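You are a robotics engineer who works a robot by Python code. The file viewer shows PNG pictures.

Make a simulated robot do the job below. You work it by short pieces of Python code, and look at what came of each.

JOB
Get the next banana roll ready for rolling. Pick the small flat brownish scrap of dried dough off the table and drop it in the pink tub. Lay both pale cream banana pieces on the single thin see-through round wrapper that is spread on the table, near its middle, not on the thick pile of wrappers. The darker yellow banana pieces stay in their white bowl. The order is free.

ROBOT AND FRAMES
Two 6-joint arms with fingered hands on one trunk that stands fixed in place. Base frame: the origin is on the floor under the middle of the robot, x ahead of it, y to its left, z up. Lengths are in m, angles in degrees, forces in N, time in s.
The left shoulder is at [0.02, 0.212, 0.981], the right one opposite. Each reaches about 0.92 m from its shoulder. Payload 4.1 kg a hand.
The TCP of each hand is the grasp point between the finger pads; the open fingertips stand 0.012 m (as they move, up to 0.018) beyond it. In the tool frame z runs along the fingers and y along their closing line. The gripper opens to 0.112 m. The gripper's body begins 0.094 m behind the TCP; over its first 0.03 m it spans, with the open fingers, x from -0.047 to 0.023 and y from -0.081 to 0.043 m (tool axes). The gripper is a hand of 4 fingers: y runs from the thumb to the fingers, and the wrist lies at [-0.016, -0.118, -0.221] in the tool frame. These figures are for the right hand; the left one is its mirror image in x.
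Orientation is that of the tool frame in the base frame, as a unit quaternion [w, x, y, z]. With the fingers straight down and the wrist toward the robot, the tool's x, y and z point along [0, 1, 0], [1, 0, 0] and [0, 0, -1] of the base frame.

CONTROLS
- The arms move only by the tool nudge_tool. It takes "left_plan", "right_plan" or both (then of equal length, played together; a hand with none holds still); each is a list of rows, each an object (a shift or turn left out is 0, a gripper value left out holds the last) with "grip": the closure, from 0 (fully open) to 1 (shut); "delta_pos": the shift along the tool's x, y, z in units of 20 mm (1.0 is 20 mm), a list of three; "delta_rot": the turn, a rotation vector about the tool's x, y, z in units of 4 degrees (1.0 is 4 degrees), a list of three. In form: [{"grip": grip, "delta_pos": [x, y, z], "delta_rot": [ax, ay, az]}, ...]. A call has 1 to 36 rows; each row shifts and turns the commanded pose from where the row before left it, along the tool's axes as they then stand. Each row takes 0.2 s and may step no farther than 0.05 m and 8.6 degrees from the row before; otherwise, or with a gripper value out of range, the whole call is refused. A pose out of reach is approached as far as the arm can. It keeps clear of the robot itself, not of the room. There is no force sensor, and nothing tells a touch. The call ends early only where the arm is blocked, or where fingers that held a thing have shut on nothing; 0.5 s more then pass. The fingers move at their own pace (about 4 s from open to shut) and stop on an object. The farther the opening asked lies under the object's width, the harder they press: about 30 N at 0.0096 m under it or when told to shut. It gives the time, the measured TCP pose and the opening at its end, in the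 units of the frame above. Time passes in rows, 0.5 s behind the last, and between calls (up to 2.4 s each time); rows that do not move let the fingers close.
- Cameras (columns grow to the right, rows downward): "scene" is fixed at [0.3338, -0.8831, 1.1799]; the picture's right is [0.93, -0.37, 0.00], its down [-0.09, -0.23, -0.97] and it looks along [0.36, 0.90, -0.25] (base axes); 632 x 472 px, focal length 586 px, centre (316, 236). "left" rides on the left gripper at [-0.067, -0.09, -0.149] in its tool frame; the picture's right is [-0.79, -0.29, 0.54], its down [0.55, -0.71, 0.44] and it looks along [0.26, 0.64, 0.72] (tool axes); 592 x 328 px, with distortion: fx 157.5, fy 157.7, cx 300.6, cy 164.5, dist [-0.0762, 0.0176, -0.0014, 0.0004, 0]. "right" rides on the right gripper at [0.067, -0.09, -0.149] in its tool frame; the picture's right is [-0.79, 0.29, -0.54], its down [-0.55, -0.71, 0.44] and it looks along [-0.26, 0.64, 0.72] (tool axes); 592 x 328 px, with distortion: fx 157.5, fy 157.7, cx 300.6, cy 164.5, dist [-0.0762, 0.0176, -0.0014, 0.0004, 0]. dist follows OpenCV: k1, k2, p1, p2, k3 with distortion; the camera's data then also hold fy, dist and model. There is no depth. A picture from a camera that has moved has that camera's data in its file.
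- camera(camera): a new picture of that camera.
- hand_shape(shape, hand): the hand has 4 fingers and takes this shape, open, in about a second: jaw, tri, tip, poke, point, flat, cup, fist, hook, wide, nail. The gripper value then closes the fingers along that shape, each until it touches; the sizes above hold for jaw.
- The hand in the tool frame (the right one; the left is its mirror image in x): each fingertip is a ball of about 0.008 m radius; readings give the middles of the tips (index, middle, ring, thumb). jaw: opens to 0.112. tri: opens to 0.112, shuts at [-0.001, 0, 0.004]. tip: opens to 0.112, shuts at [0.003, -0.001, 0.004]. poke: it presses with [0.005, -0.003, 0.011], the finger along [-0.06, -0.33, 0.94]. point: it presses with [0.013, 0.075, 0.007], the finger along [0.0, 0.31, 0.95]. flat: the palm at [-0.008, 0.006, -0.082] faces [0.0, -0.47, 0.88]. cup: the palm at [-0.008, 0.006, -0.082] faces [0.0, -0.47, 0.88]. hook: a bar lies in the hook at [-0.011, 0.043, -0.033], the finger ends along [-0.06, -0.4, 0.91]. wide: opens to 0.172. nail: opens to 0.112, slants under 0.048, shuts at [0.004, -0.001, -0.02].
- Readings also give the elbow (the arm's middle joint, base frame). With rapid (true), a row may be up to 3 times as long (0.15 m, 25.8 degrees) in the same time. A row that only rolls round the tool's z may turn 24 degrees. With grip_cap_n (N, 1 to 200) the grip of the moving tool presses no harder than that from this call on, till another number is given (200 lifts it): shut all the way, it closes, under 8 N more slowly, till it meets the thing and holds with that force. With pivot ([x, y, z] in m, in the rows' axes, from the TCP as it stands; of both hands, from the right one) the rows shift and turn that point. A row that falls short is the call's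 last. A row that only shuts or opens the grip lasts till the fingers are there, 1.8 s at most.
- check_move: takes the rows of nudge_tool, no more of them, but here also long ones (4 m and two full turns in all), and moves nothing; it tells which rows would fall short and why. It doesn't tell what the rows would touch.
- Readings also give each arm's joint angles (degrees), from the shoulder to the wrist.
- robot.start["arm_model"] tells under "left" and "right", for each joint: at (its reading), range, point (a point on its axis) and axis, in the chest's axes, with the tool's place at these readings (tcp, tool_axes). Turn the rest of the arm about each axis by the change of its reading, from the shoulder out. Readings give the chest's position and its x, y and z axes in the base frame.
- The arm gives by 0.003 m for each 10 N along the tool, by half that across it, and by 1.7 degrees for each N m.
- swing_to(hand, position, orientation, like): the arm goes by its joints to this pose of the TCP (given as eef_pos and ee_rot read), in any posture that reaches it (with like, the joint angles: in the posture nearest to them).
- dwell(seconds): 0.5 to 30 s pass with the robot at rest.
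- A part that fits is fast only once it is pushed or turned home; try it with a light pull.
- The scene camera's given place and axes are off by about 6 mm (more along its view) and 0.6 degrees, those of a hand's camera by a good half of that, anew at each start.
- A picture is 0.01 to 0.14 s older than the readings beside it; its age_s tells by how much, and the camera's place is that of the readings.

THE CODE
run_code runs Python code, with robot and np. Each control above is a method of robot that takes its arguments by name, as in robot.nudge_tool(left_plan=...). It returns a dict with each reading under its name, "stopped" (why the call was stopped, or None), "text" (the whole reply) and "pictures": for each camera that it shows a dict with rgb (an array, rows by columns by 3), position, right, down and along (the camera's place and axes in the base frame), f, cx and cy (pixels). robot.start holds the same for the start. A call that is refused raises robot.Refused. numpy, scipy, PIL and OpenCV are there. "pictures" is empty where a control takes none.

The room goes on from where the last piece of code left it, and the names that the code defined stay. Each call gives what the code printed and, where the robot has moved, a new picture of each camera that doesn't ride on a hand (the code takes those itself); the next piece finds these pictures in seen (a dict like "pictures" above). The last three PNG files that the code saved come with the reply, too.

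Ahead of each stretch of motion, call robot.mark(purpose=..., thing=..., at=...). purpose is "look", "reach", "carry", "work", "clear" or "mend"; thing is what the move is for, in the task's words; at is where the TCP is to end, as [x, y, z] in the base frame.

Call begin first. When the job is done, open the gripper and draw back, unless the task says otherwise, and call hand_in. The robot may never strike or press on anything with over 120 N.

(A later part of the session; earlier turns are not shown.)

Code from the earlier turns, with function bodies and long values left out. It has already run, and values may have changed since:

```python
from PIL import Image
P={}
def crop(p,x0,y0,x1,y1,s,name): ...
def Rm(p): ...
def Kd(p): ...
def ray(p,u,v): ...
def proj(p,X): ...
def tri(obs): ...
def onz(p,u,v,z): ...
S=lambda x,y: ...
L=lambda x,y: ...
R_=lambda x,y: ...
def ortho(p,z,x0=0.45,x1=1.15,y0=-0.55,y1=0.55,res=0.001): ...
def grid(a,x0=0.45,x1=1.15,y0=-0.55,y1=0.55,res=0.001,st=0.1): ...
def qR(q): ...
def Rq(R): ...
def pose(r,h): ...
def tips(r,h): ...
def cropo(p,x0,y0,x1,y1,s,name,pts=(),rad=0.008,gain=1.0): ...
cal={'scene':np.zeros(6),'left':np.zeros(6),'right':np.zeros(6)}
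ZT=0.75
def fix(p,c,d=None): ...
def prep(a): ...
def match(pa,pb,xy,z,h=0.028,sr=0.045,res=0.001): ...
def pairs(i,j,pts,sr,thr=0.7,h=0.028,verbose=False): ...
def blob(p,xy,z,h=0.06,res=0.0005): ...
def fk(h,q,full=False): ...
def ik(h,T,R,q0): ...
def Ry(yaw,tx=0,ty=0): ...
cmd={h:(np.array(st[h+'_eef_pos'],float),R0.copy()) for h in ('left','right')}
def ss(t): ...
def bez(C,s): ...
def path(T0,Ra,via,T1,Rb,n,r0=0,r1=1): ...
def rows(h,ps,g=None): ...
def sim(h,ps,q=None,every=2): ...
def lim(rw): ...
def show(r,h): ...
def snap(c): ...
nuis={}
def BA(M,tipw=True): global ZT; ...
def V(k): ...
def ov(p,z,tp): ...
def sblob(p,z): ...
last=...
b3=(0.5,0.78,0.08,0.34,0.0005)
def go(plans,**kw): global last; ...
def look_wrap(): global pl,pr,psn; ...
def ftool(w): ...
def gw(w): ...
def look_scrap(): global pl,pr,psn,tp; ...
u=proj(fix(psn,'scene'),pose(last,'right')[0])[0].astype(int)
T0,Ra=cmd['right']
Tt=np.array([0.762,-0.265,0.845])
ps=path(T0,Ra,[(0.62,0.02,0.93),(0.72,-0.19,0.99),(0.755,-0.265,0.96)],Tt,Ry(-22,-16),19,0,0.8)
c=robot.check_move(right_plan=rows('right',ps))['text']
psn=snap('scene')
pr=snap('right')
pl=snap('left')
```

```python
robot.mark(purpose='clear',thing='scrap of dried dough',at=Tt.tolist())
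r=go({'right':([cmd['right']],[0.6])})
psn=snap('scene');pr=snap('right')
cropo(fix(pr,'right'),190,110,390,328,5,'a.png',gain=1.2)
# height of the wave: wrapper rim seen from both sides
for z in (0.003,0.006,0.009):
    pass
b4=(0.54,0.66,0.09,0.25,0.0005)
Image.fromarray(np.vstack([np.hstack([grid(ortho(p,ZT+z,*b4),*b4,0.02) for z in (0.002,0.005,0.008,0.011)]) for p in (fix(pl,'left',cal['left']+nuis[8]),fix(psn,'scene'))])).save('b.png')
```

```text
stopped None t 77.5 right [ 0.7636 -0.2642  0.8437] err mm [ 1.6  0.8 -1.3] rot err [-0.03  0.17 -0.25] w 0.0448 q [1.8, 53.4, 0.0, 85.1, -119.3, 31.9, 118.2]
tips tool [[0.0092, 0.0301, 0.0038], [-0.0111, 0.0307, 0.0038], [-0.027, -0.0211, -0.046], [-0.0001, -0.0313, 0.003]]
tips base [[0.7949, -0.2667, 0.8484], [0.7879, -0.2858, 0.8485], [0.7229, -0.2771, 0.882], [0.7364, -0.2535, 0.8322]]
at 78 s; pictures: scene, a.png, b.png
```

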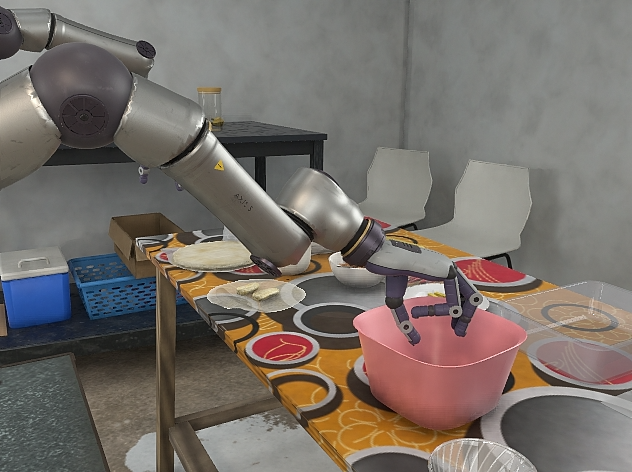

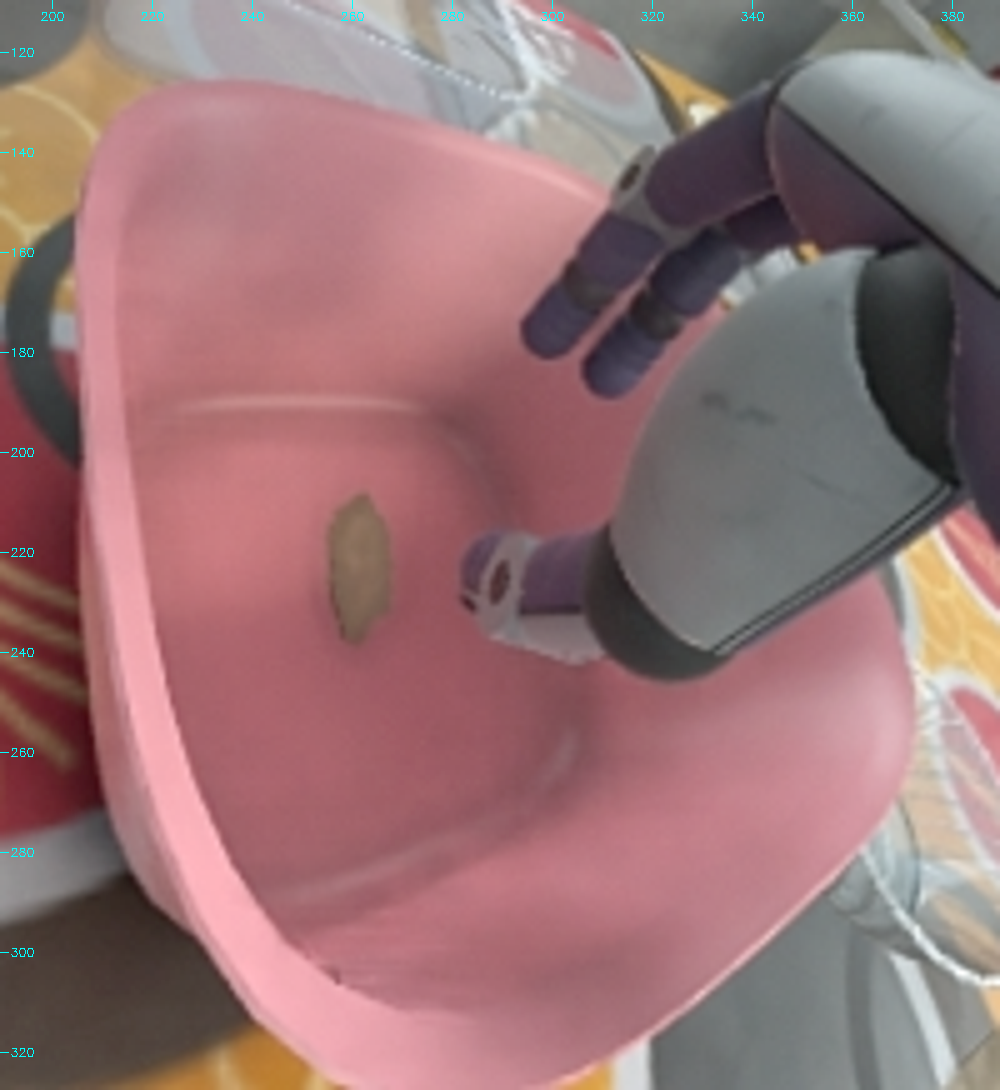

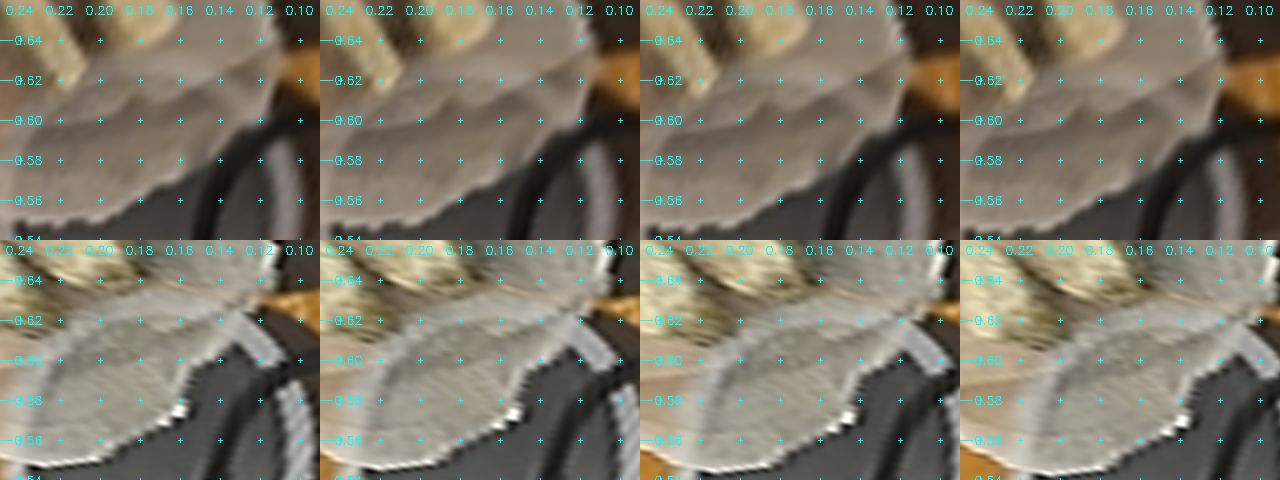

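```python
Rw=Ry(14);Fw=np.array([0.573,0.180,0.7485])
Tw=Fw-Rw@ftool(0.06)
T0,Ra=cmd['right']
ps=path(T0,Ra,[T0+[0,0,0.12],(0.72,-0.19,1.0),(0.57,0.08,0.90),Tw+[0,0,0.09]],Tw+[0,0,0.018],Rw,21,0.15,0.9)
lim(rows('right',ps));sim('right',ps,every=2)
c=robot.check_move(right_plan=rows('right',ps))['text'];print(c);assert c.startswith('every row')
robot.mark(purpose='mend',thing='thin round wrapper',at=Tw.tolist())
r=go({'right':(ps,[0.6]*6+[0.55,0.5]+[gw(0.06)]*13)})
look_wrap()
```

```text
max step 0.043767087867550014 3.723030220131324
0 [ 0.762 -0.265  0.849] [   2.   53.    0.   86. -119.   32.  118.] 0.0 elbow [ 0.34 -0.29  1.16]
2 [ 0.76  -0.262  0.879] [  -0.   50.    0.   86. -113.   32.  113.] 0.0 elbow [ 0.33 -0.28  1.18]
4 [ 0.746 -0.237  0.923] [  -5.   46.    0.   88. -105.   33.  106.] 0.0 elbow [ 0.31 -0.27  1.21]
6 [ 0.714 -0.178  0.944] [ -11.   42.    0.   94. -100.   35.  104.] 0.0 elbow [ 0.29 -0.25  1.24]
8 [ 0.675 -0.106  0.939] [-18.  41.   0. 100. -99.  36. 105.] 0.0 elbow [ 0.28 -0.22  1.25]
10 [ 0.635 -0.03   0.92 ] [-24.  42.   0. 104. -97.  35. 106.] 0.0 elbow [ 0.27 -0.19  1.26]
12 [0.598 0.042 0.893] [-30.  46.   0. 105. -97.  33. 107.] 0.0 elbow [ 0.27 -0.16  1.25]
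14 [0.567 0.104 0.859] [-34.  51.   0. 104. -97.  31. 109.] 0.0 elbow [ 0.28 -0.12  1.23]
16 [0.546 0.15  0.822] [-37.  57.   0. 102. -99.  29. 112.] 0.0 elbow [ 0.28 -0.09  1.21]
18 [0.537 0.17  0.786] [ -37.   61.    0.  101. -105.   29.  117.] 0.0 elbow [ 0.29 -0.07  1.19]
20 [0.537 0.172 0.771] [ -36.   63.    0.  101. -108.   29.  120.] 0.0 elbow [ 0.3  -0.07  1.18]
every row is in reach
right fingertips at the last pose, as now bent (base frame): [[0.564, 0.189, 0.766], [0.569, 0.169, 0.766], [0.523, 0.141, 0.816], [0.507, 0.165, 0.767]]
stopped None t 82.0 right [0.5372 0.1718 0.7715] err mm [ 0.7 -0.4  1. ] rot err [ 0.34 -0.12 -0.13] w 0.0589 q [-36.3, 63.0, 0.0, 100.8, -108.0, 28.6, 119.7]
tips tool [[0.0092, 0.0386, 0.0037], [-0.0116, 0.0374, 0.0039], [-0.0269, -0.0213, -0.0445], [-0.0008, -0.039, 0.0026]]
tips base [[0.5724, 0.1901, 0.7676], [0.5763, 0.1697, 0.7674], [0.5233, 0.1407, 0.8162], [0.4996, 0.1615, 0.7691]]
at 82 s; pictures: scene, a.png, b.png, c.png
```

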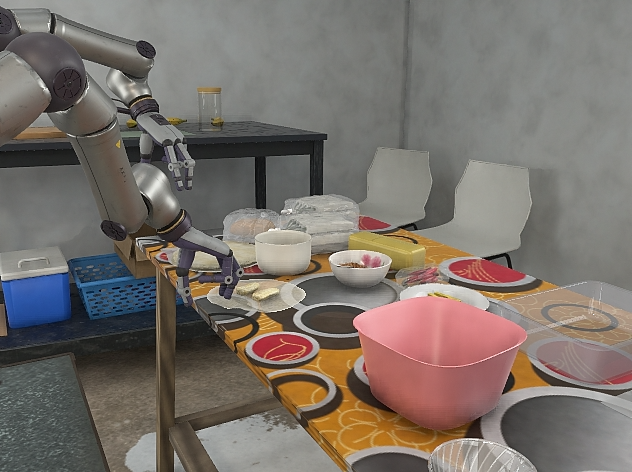

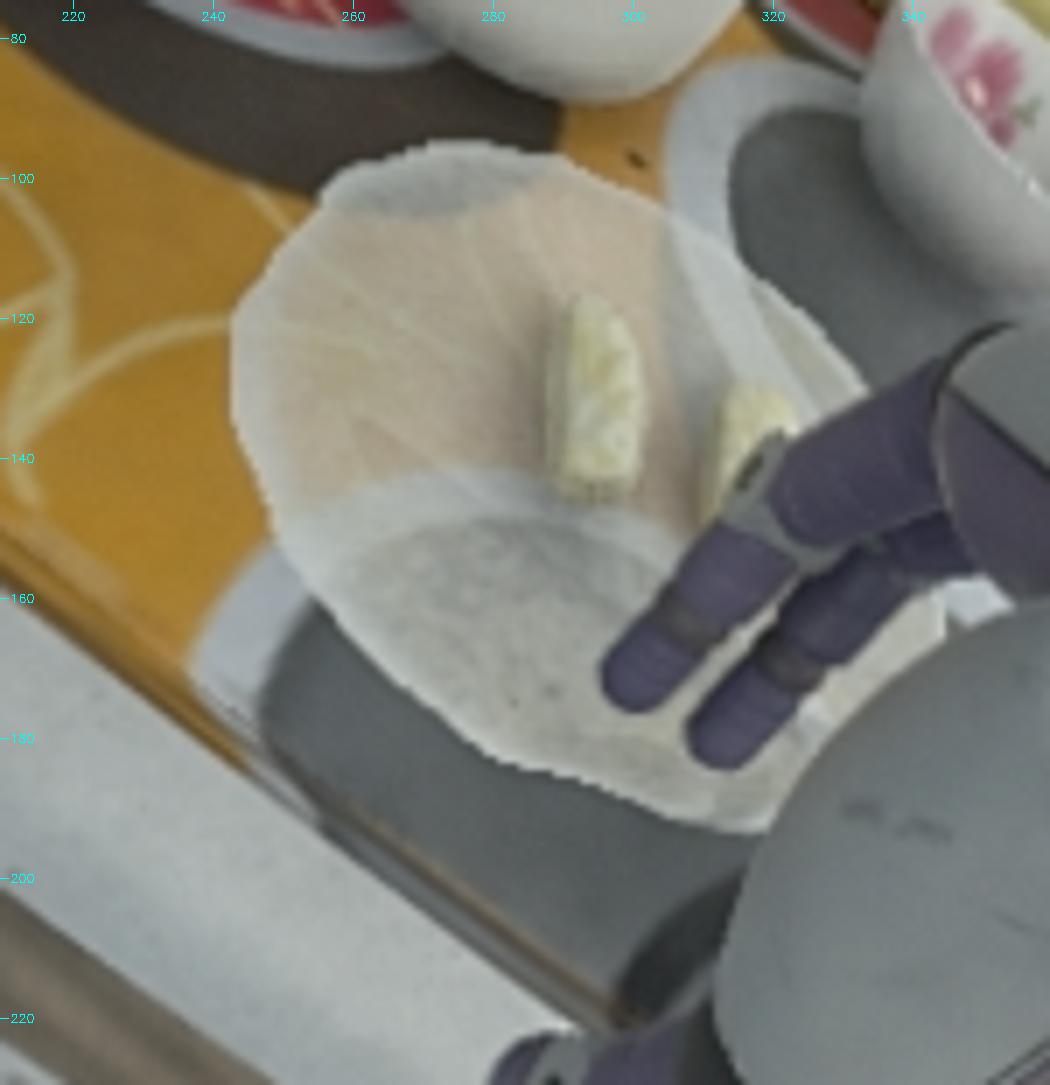

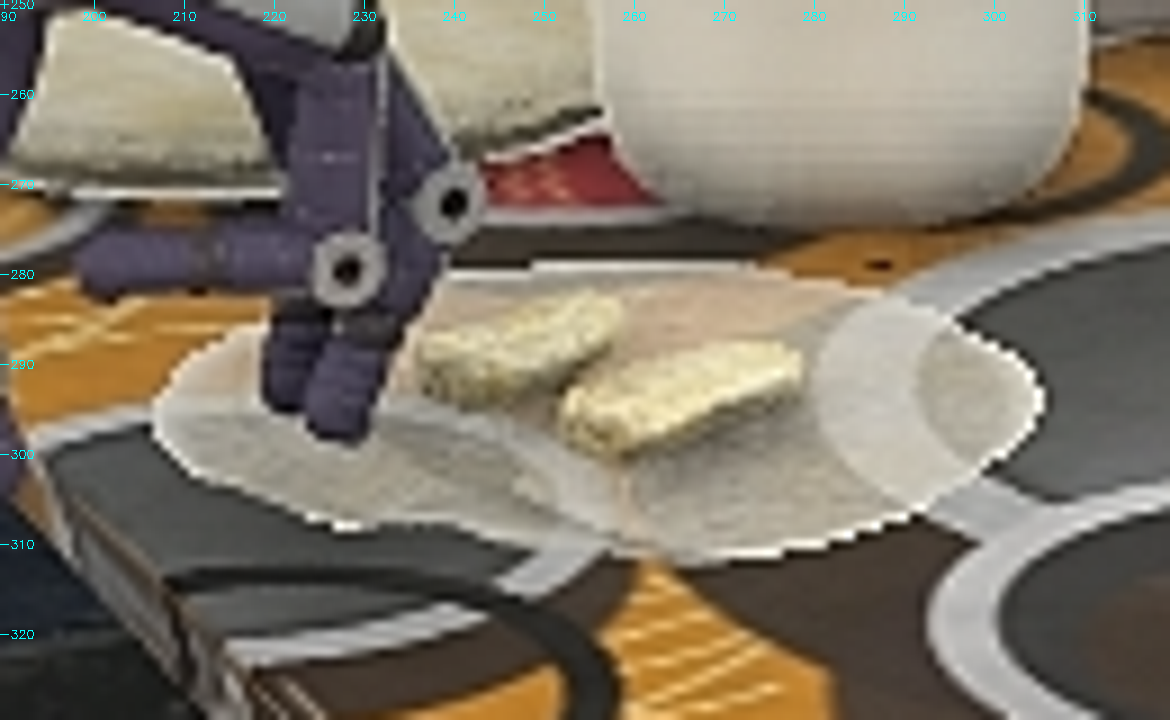

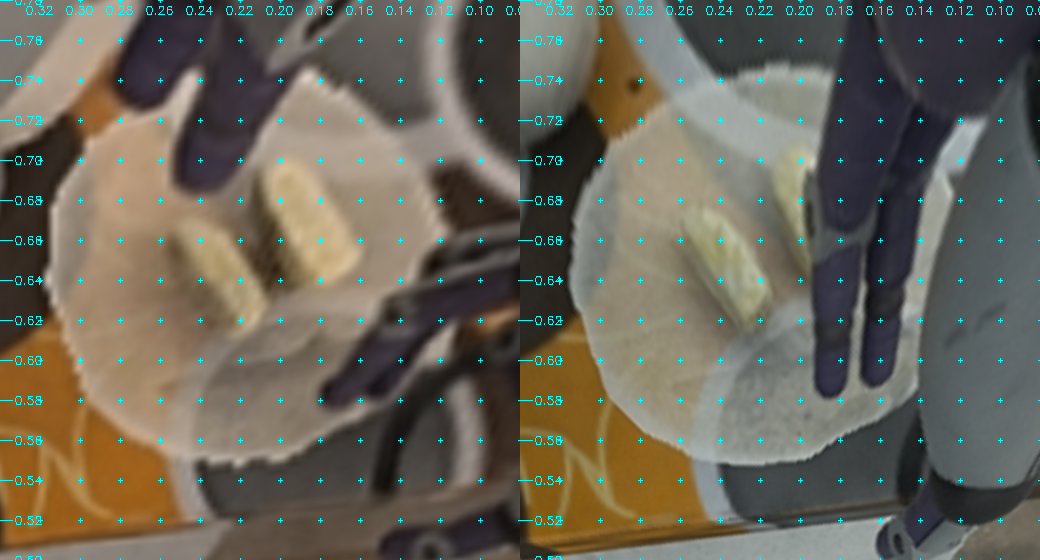

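```python
T0,Ra=cmd['right'];d=np.array([-np.cos(np.radians(18)),-np.sin(np.radians(18)),0])
Tp=Tw+[0.002,-0.003,-0.0005]
ps=path(T0,Ra,[],Tp,Ra,4)+[(Tp+d*0.0018*k,Ra) for k in range(1,4)]
T1=ps[-1][0]
ps+=path(T1,Ra,[],T1+[0,0,0.03],Ra,4)
r=go({'right':(ps,None)})
look_wrap()
```

```text
stopped None t 84.6 right [0.5327 0.169  0.7797] err mm [-0.7  1.4 -2.3] rot err [ 0.25 -0.05 -0.13] w 0.0599 q [-36.6, 61.2, 0.0, 102.2, -106.9, 28.6, 118.9]
tips tool [[0.0092, 0.0386, 0.0037], [-0.0116, 0.0374, 0.0039], [-0.0269, -0.0213, -0.0445], [-0.0008, -0.039, 0.0026]]
tips base [[0.5679, 0.1873, 0.7758], [0.5718, 0.1669, 0.7756], [0.5188, 0.1378, 0.8243], [0.4951, 0.1587, 0.7773]]
at 85 s; pictures: scene, a.png, b.png, c.png
```

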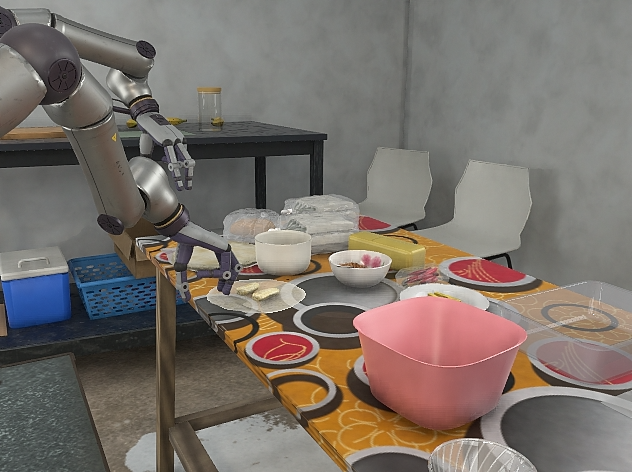

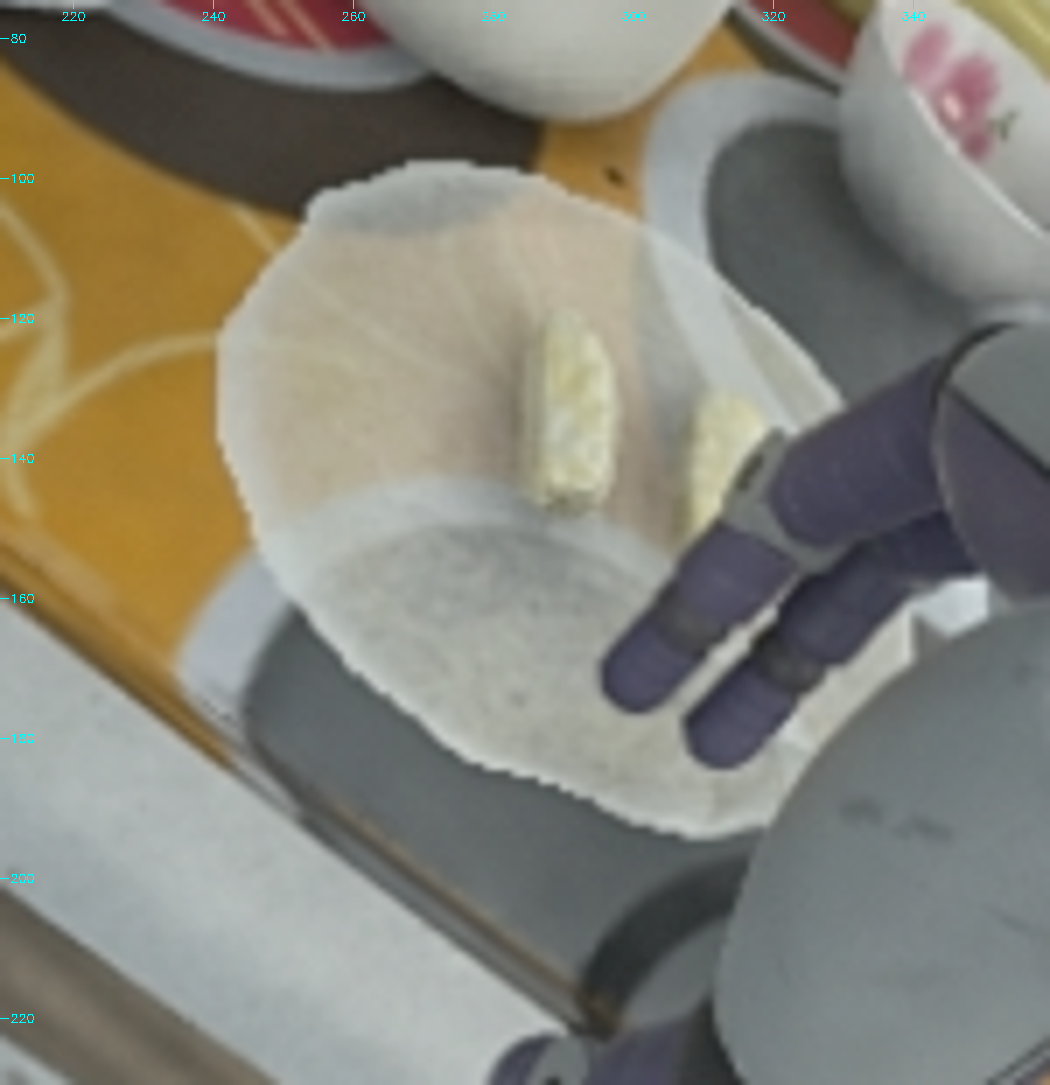

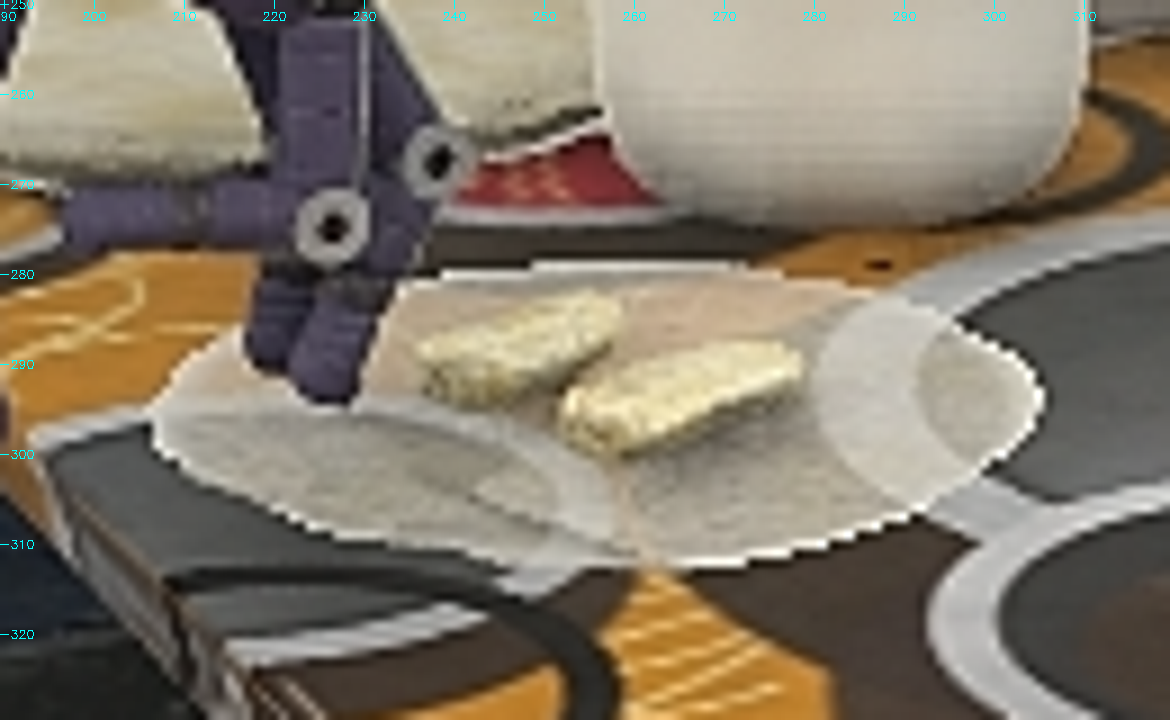

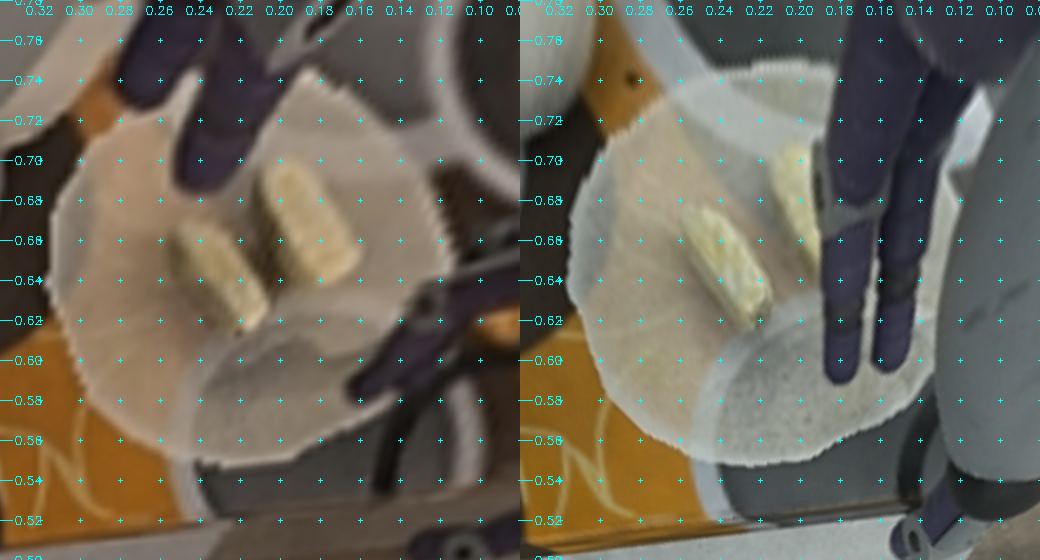

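```python
T0,Ra=cmd['right'];Te=np.array([0.50,-0.10,1.02])
ps=path(T0,Ra,[T0+[-0.01,-0.03,0.12]],Te,Ry(3),16)
lim(rows('right',ps))
c=robot.check_move(right_plan=rows('right',ps))['text'];print(c);assert c.startswith('every row')
robot.mark(purpose='clear',thing='thin round wrapper',at=Te.tolist())
r=go({'right':(ps,np.maximum(gw(0.06)-0.045*np.arange(16),0))})
psn=snap('scene');pr=snap('right');pl=snap('left')
Image.fromarray(pr['rgb']).resize((1184,656),Image.LANCZOS).save('a.png')
Image.fromarray(np.hstack([grid(ortho(p,ZT+0.005,*b3),*b3,0.02) for p in (fix(pl,'left'),fix(pr,'right'))])).save('b.png')
Image.fromarray(np.vstack([P['scene']['rgb'][180:,120:],psn['rgb'][180:,120:]])).resize((1024,1168),Image.LANCZOS).save('c.png')
```

```text
max step 0.034450350909320866 1.0258789062500047
every row is in reach
right fingertips at the last pose, as now bent (base frame): [[0.538, -0.089, 1.016], [0.54, -0.109, 1.016], [0.481, -0.128, 1.065], [0.462, -0.102, 1.017]]
stopped None t 88.2 right [ 0.5008 -0.0978  1.0211] err mm [0.8 2.2 1.1] rot err [-0.24 -0.09 -0.4 ] w 0.1073 q [-29.5, 16.1, 0.0, 119.2, -64.3, 34.3, 71.4]
tips tool [[0.0124, 0.0634, 0.0042], [-0.0117, 0.0643, 0.0043], [-0.0269, -0.0213, -0.0445], [0.0004, -0.0646, 0.0018]]
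tips base [[0.5634, -0.0817, 1.0171], [0.5657, -0.1057, 1.0171], [0.4809, -0.1259, 1.0656], [0.4363, -0.1012, 1.019]]
at 88 s; pictures: scene, a.png, b.png, c.png
```

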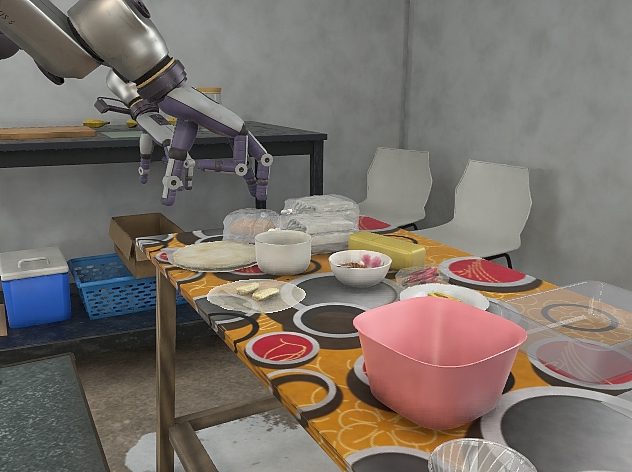

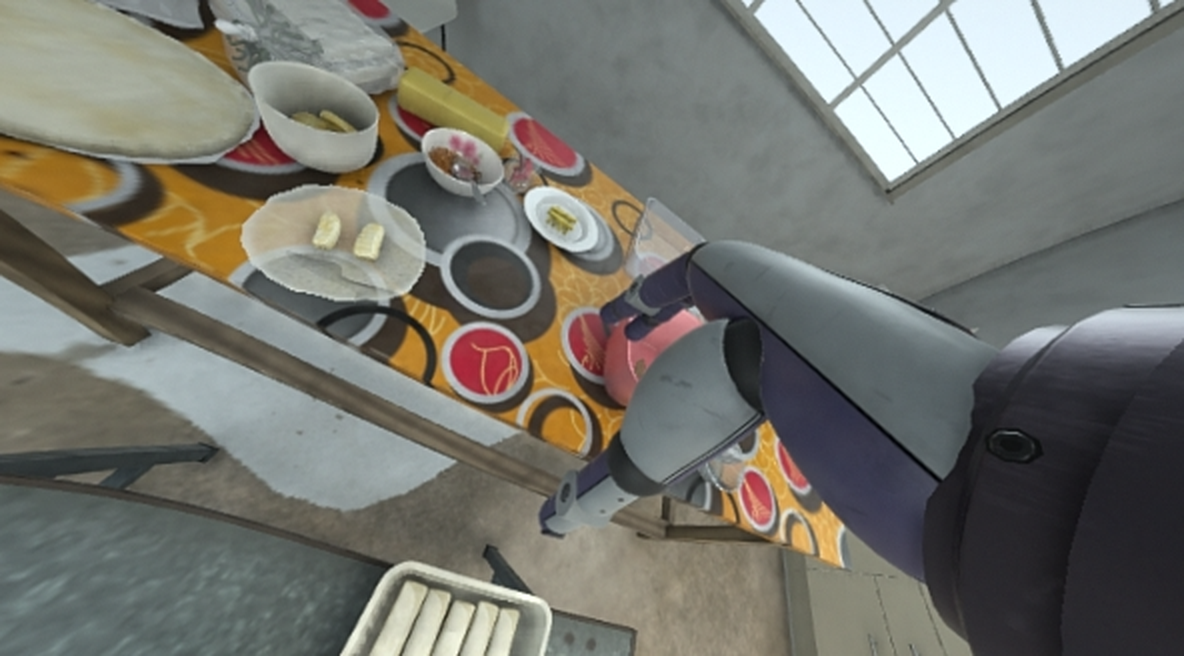

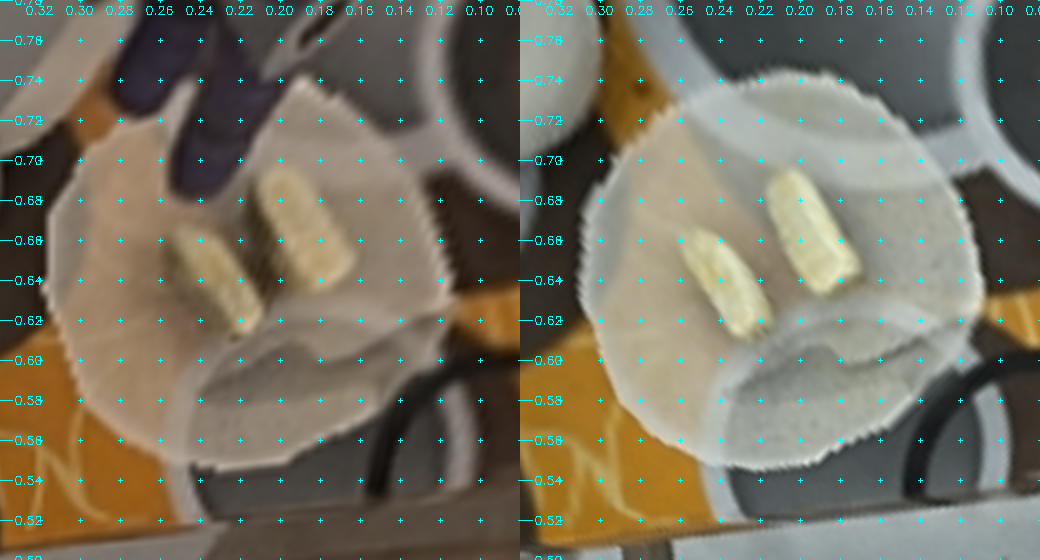

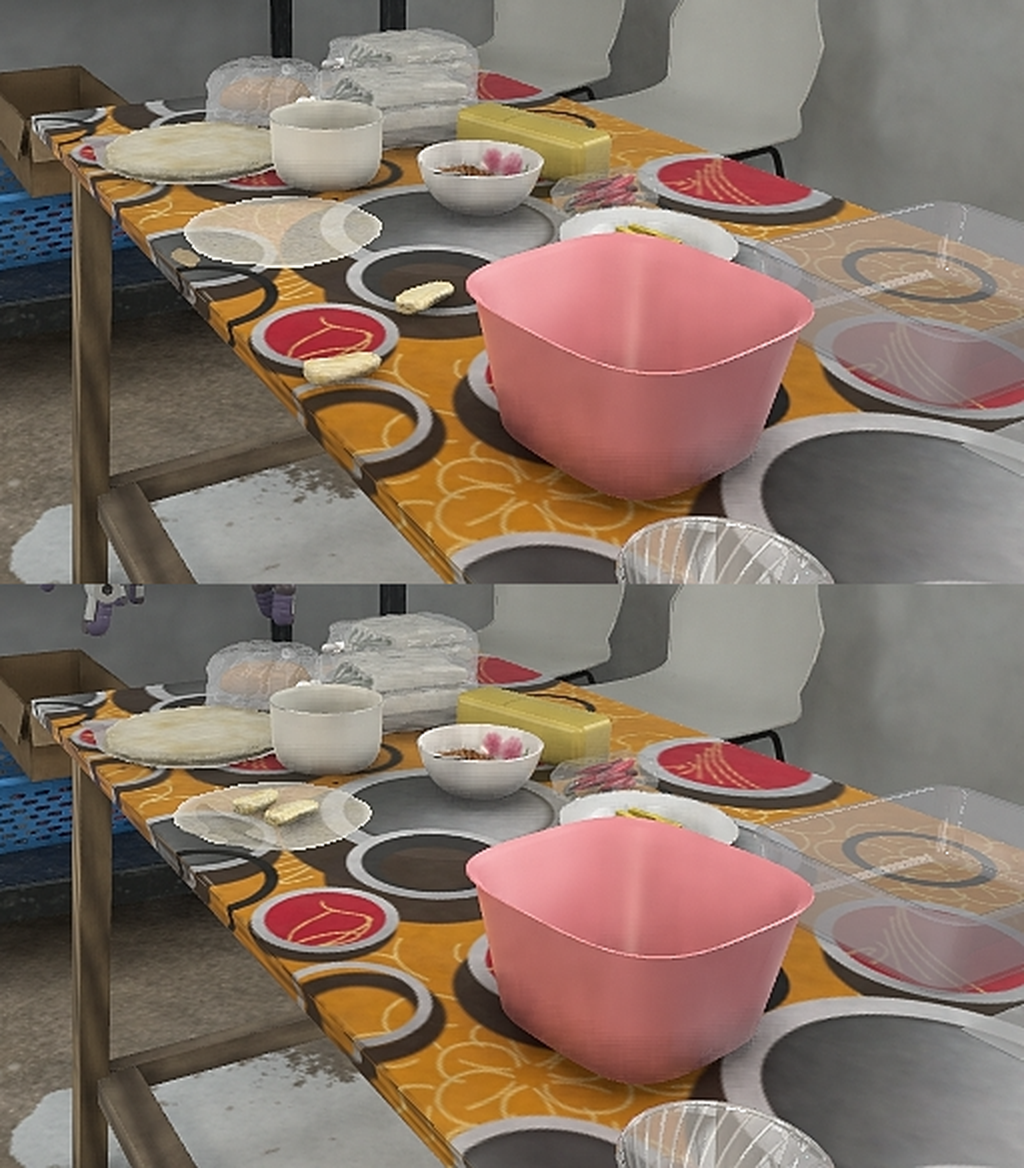

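Request:
hand_in()

```text
Handed in.
```

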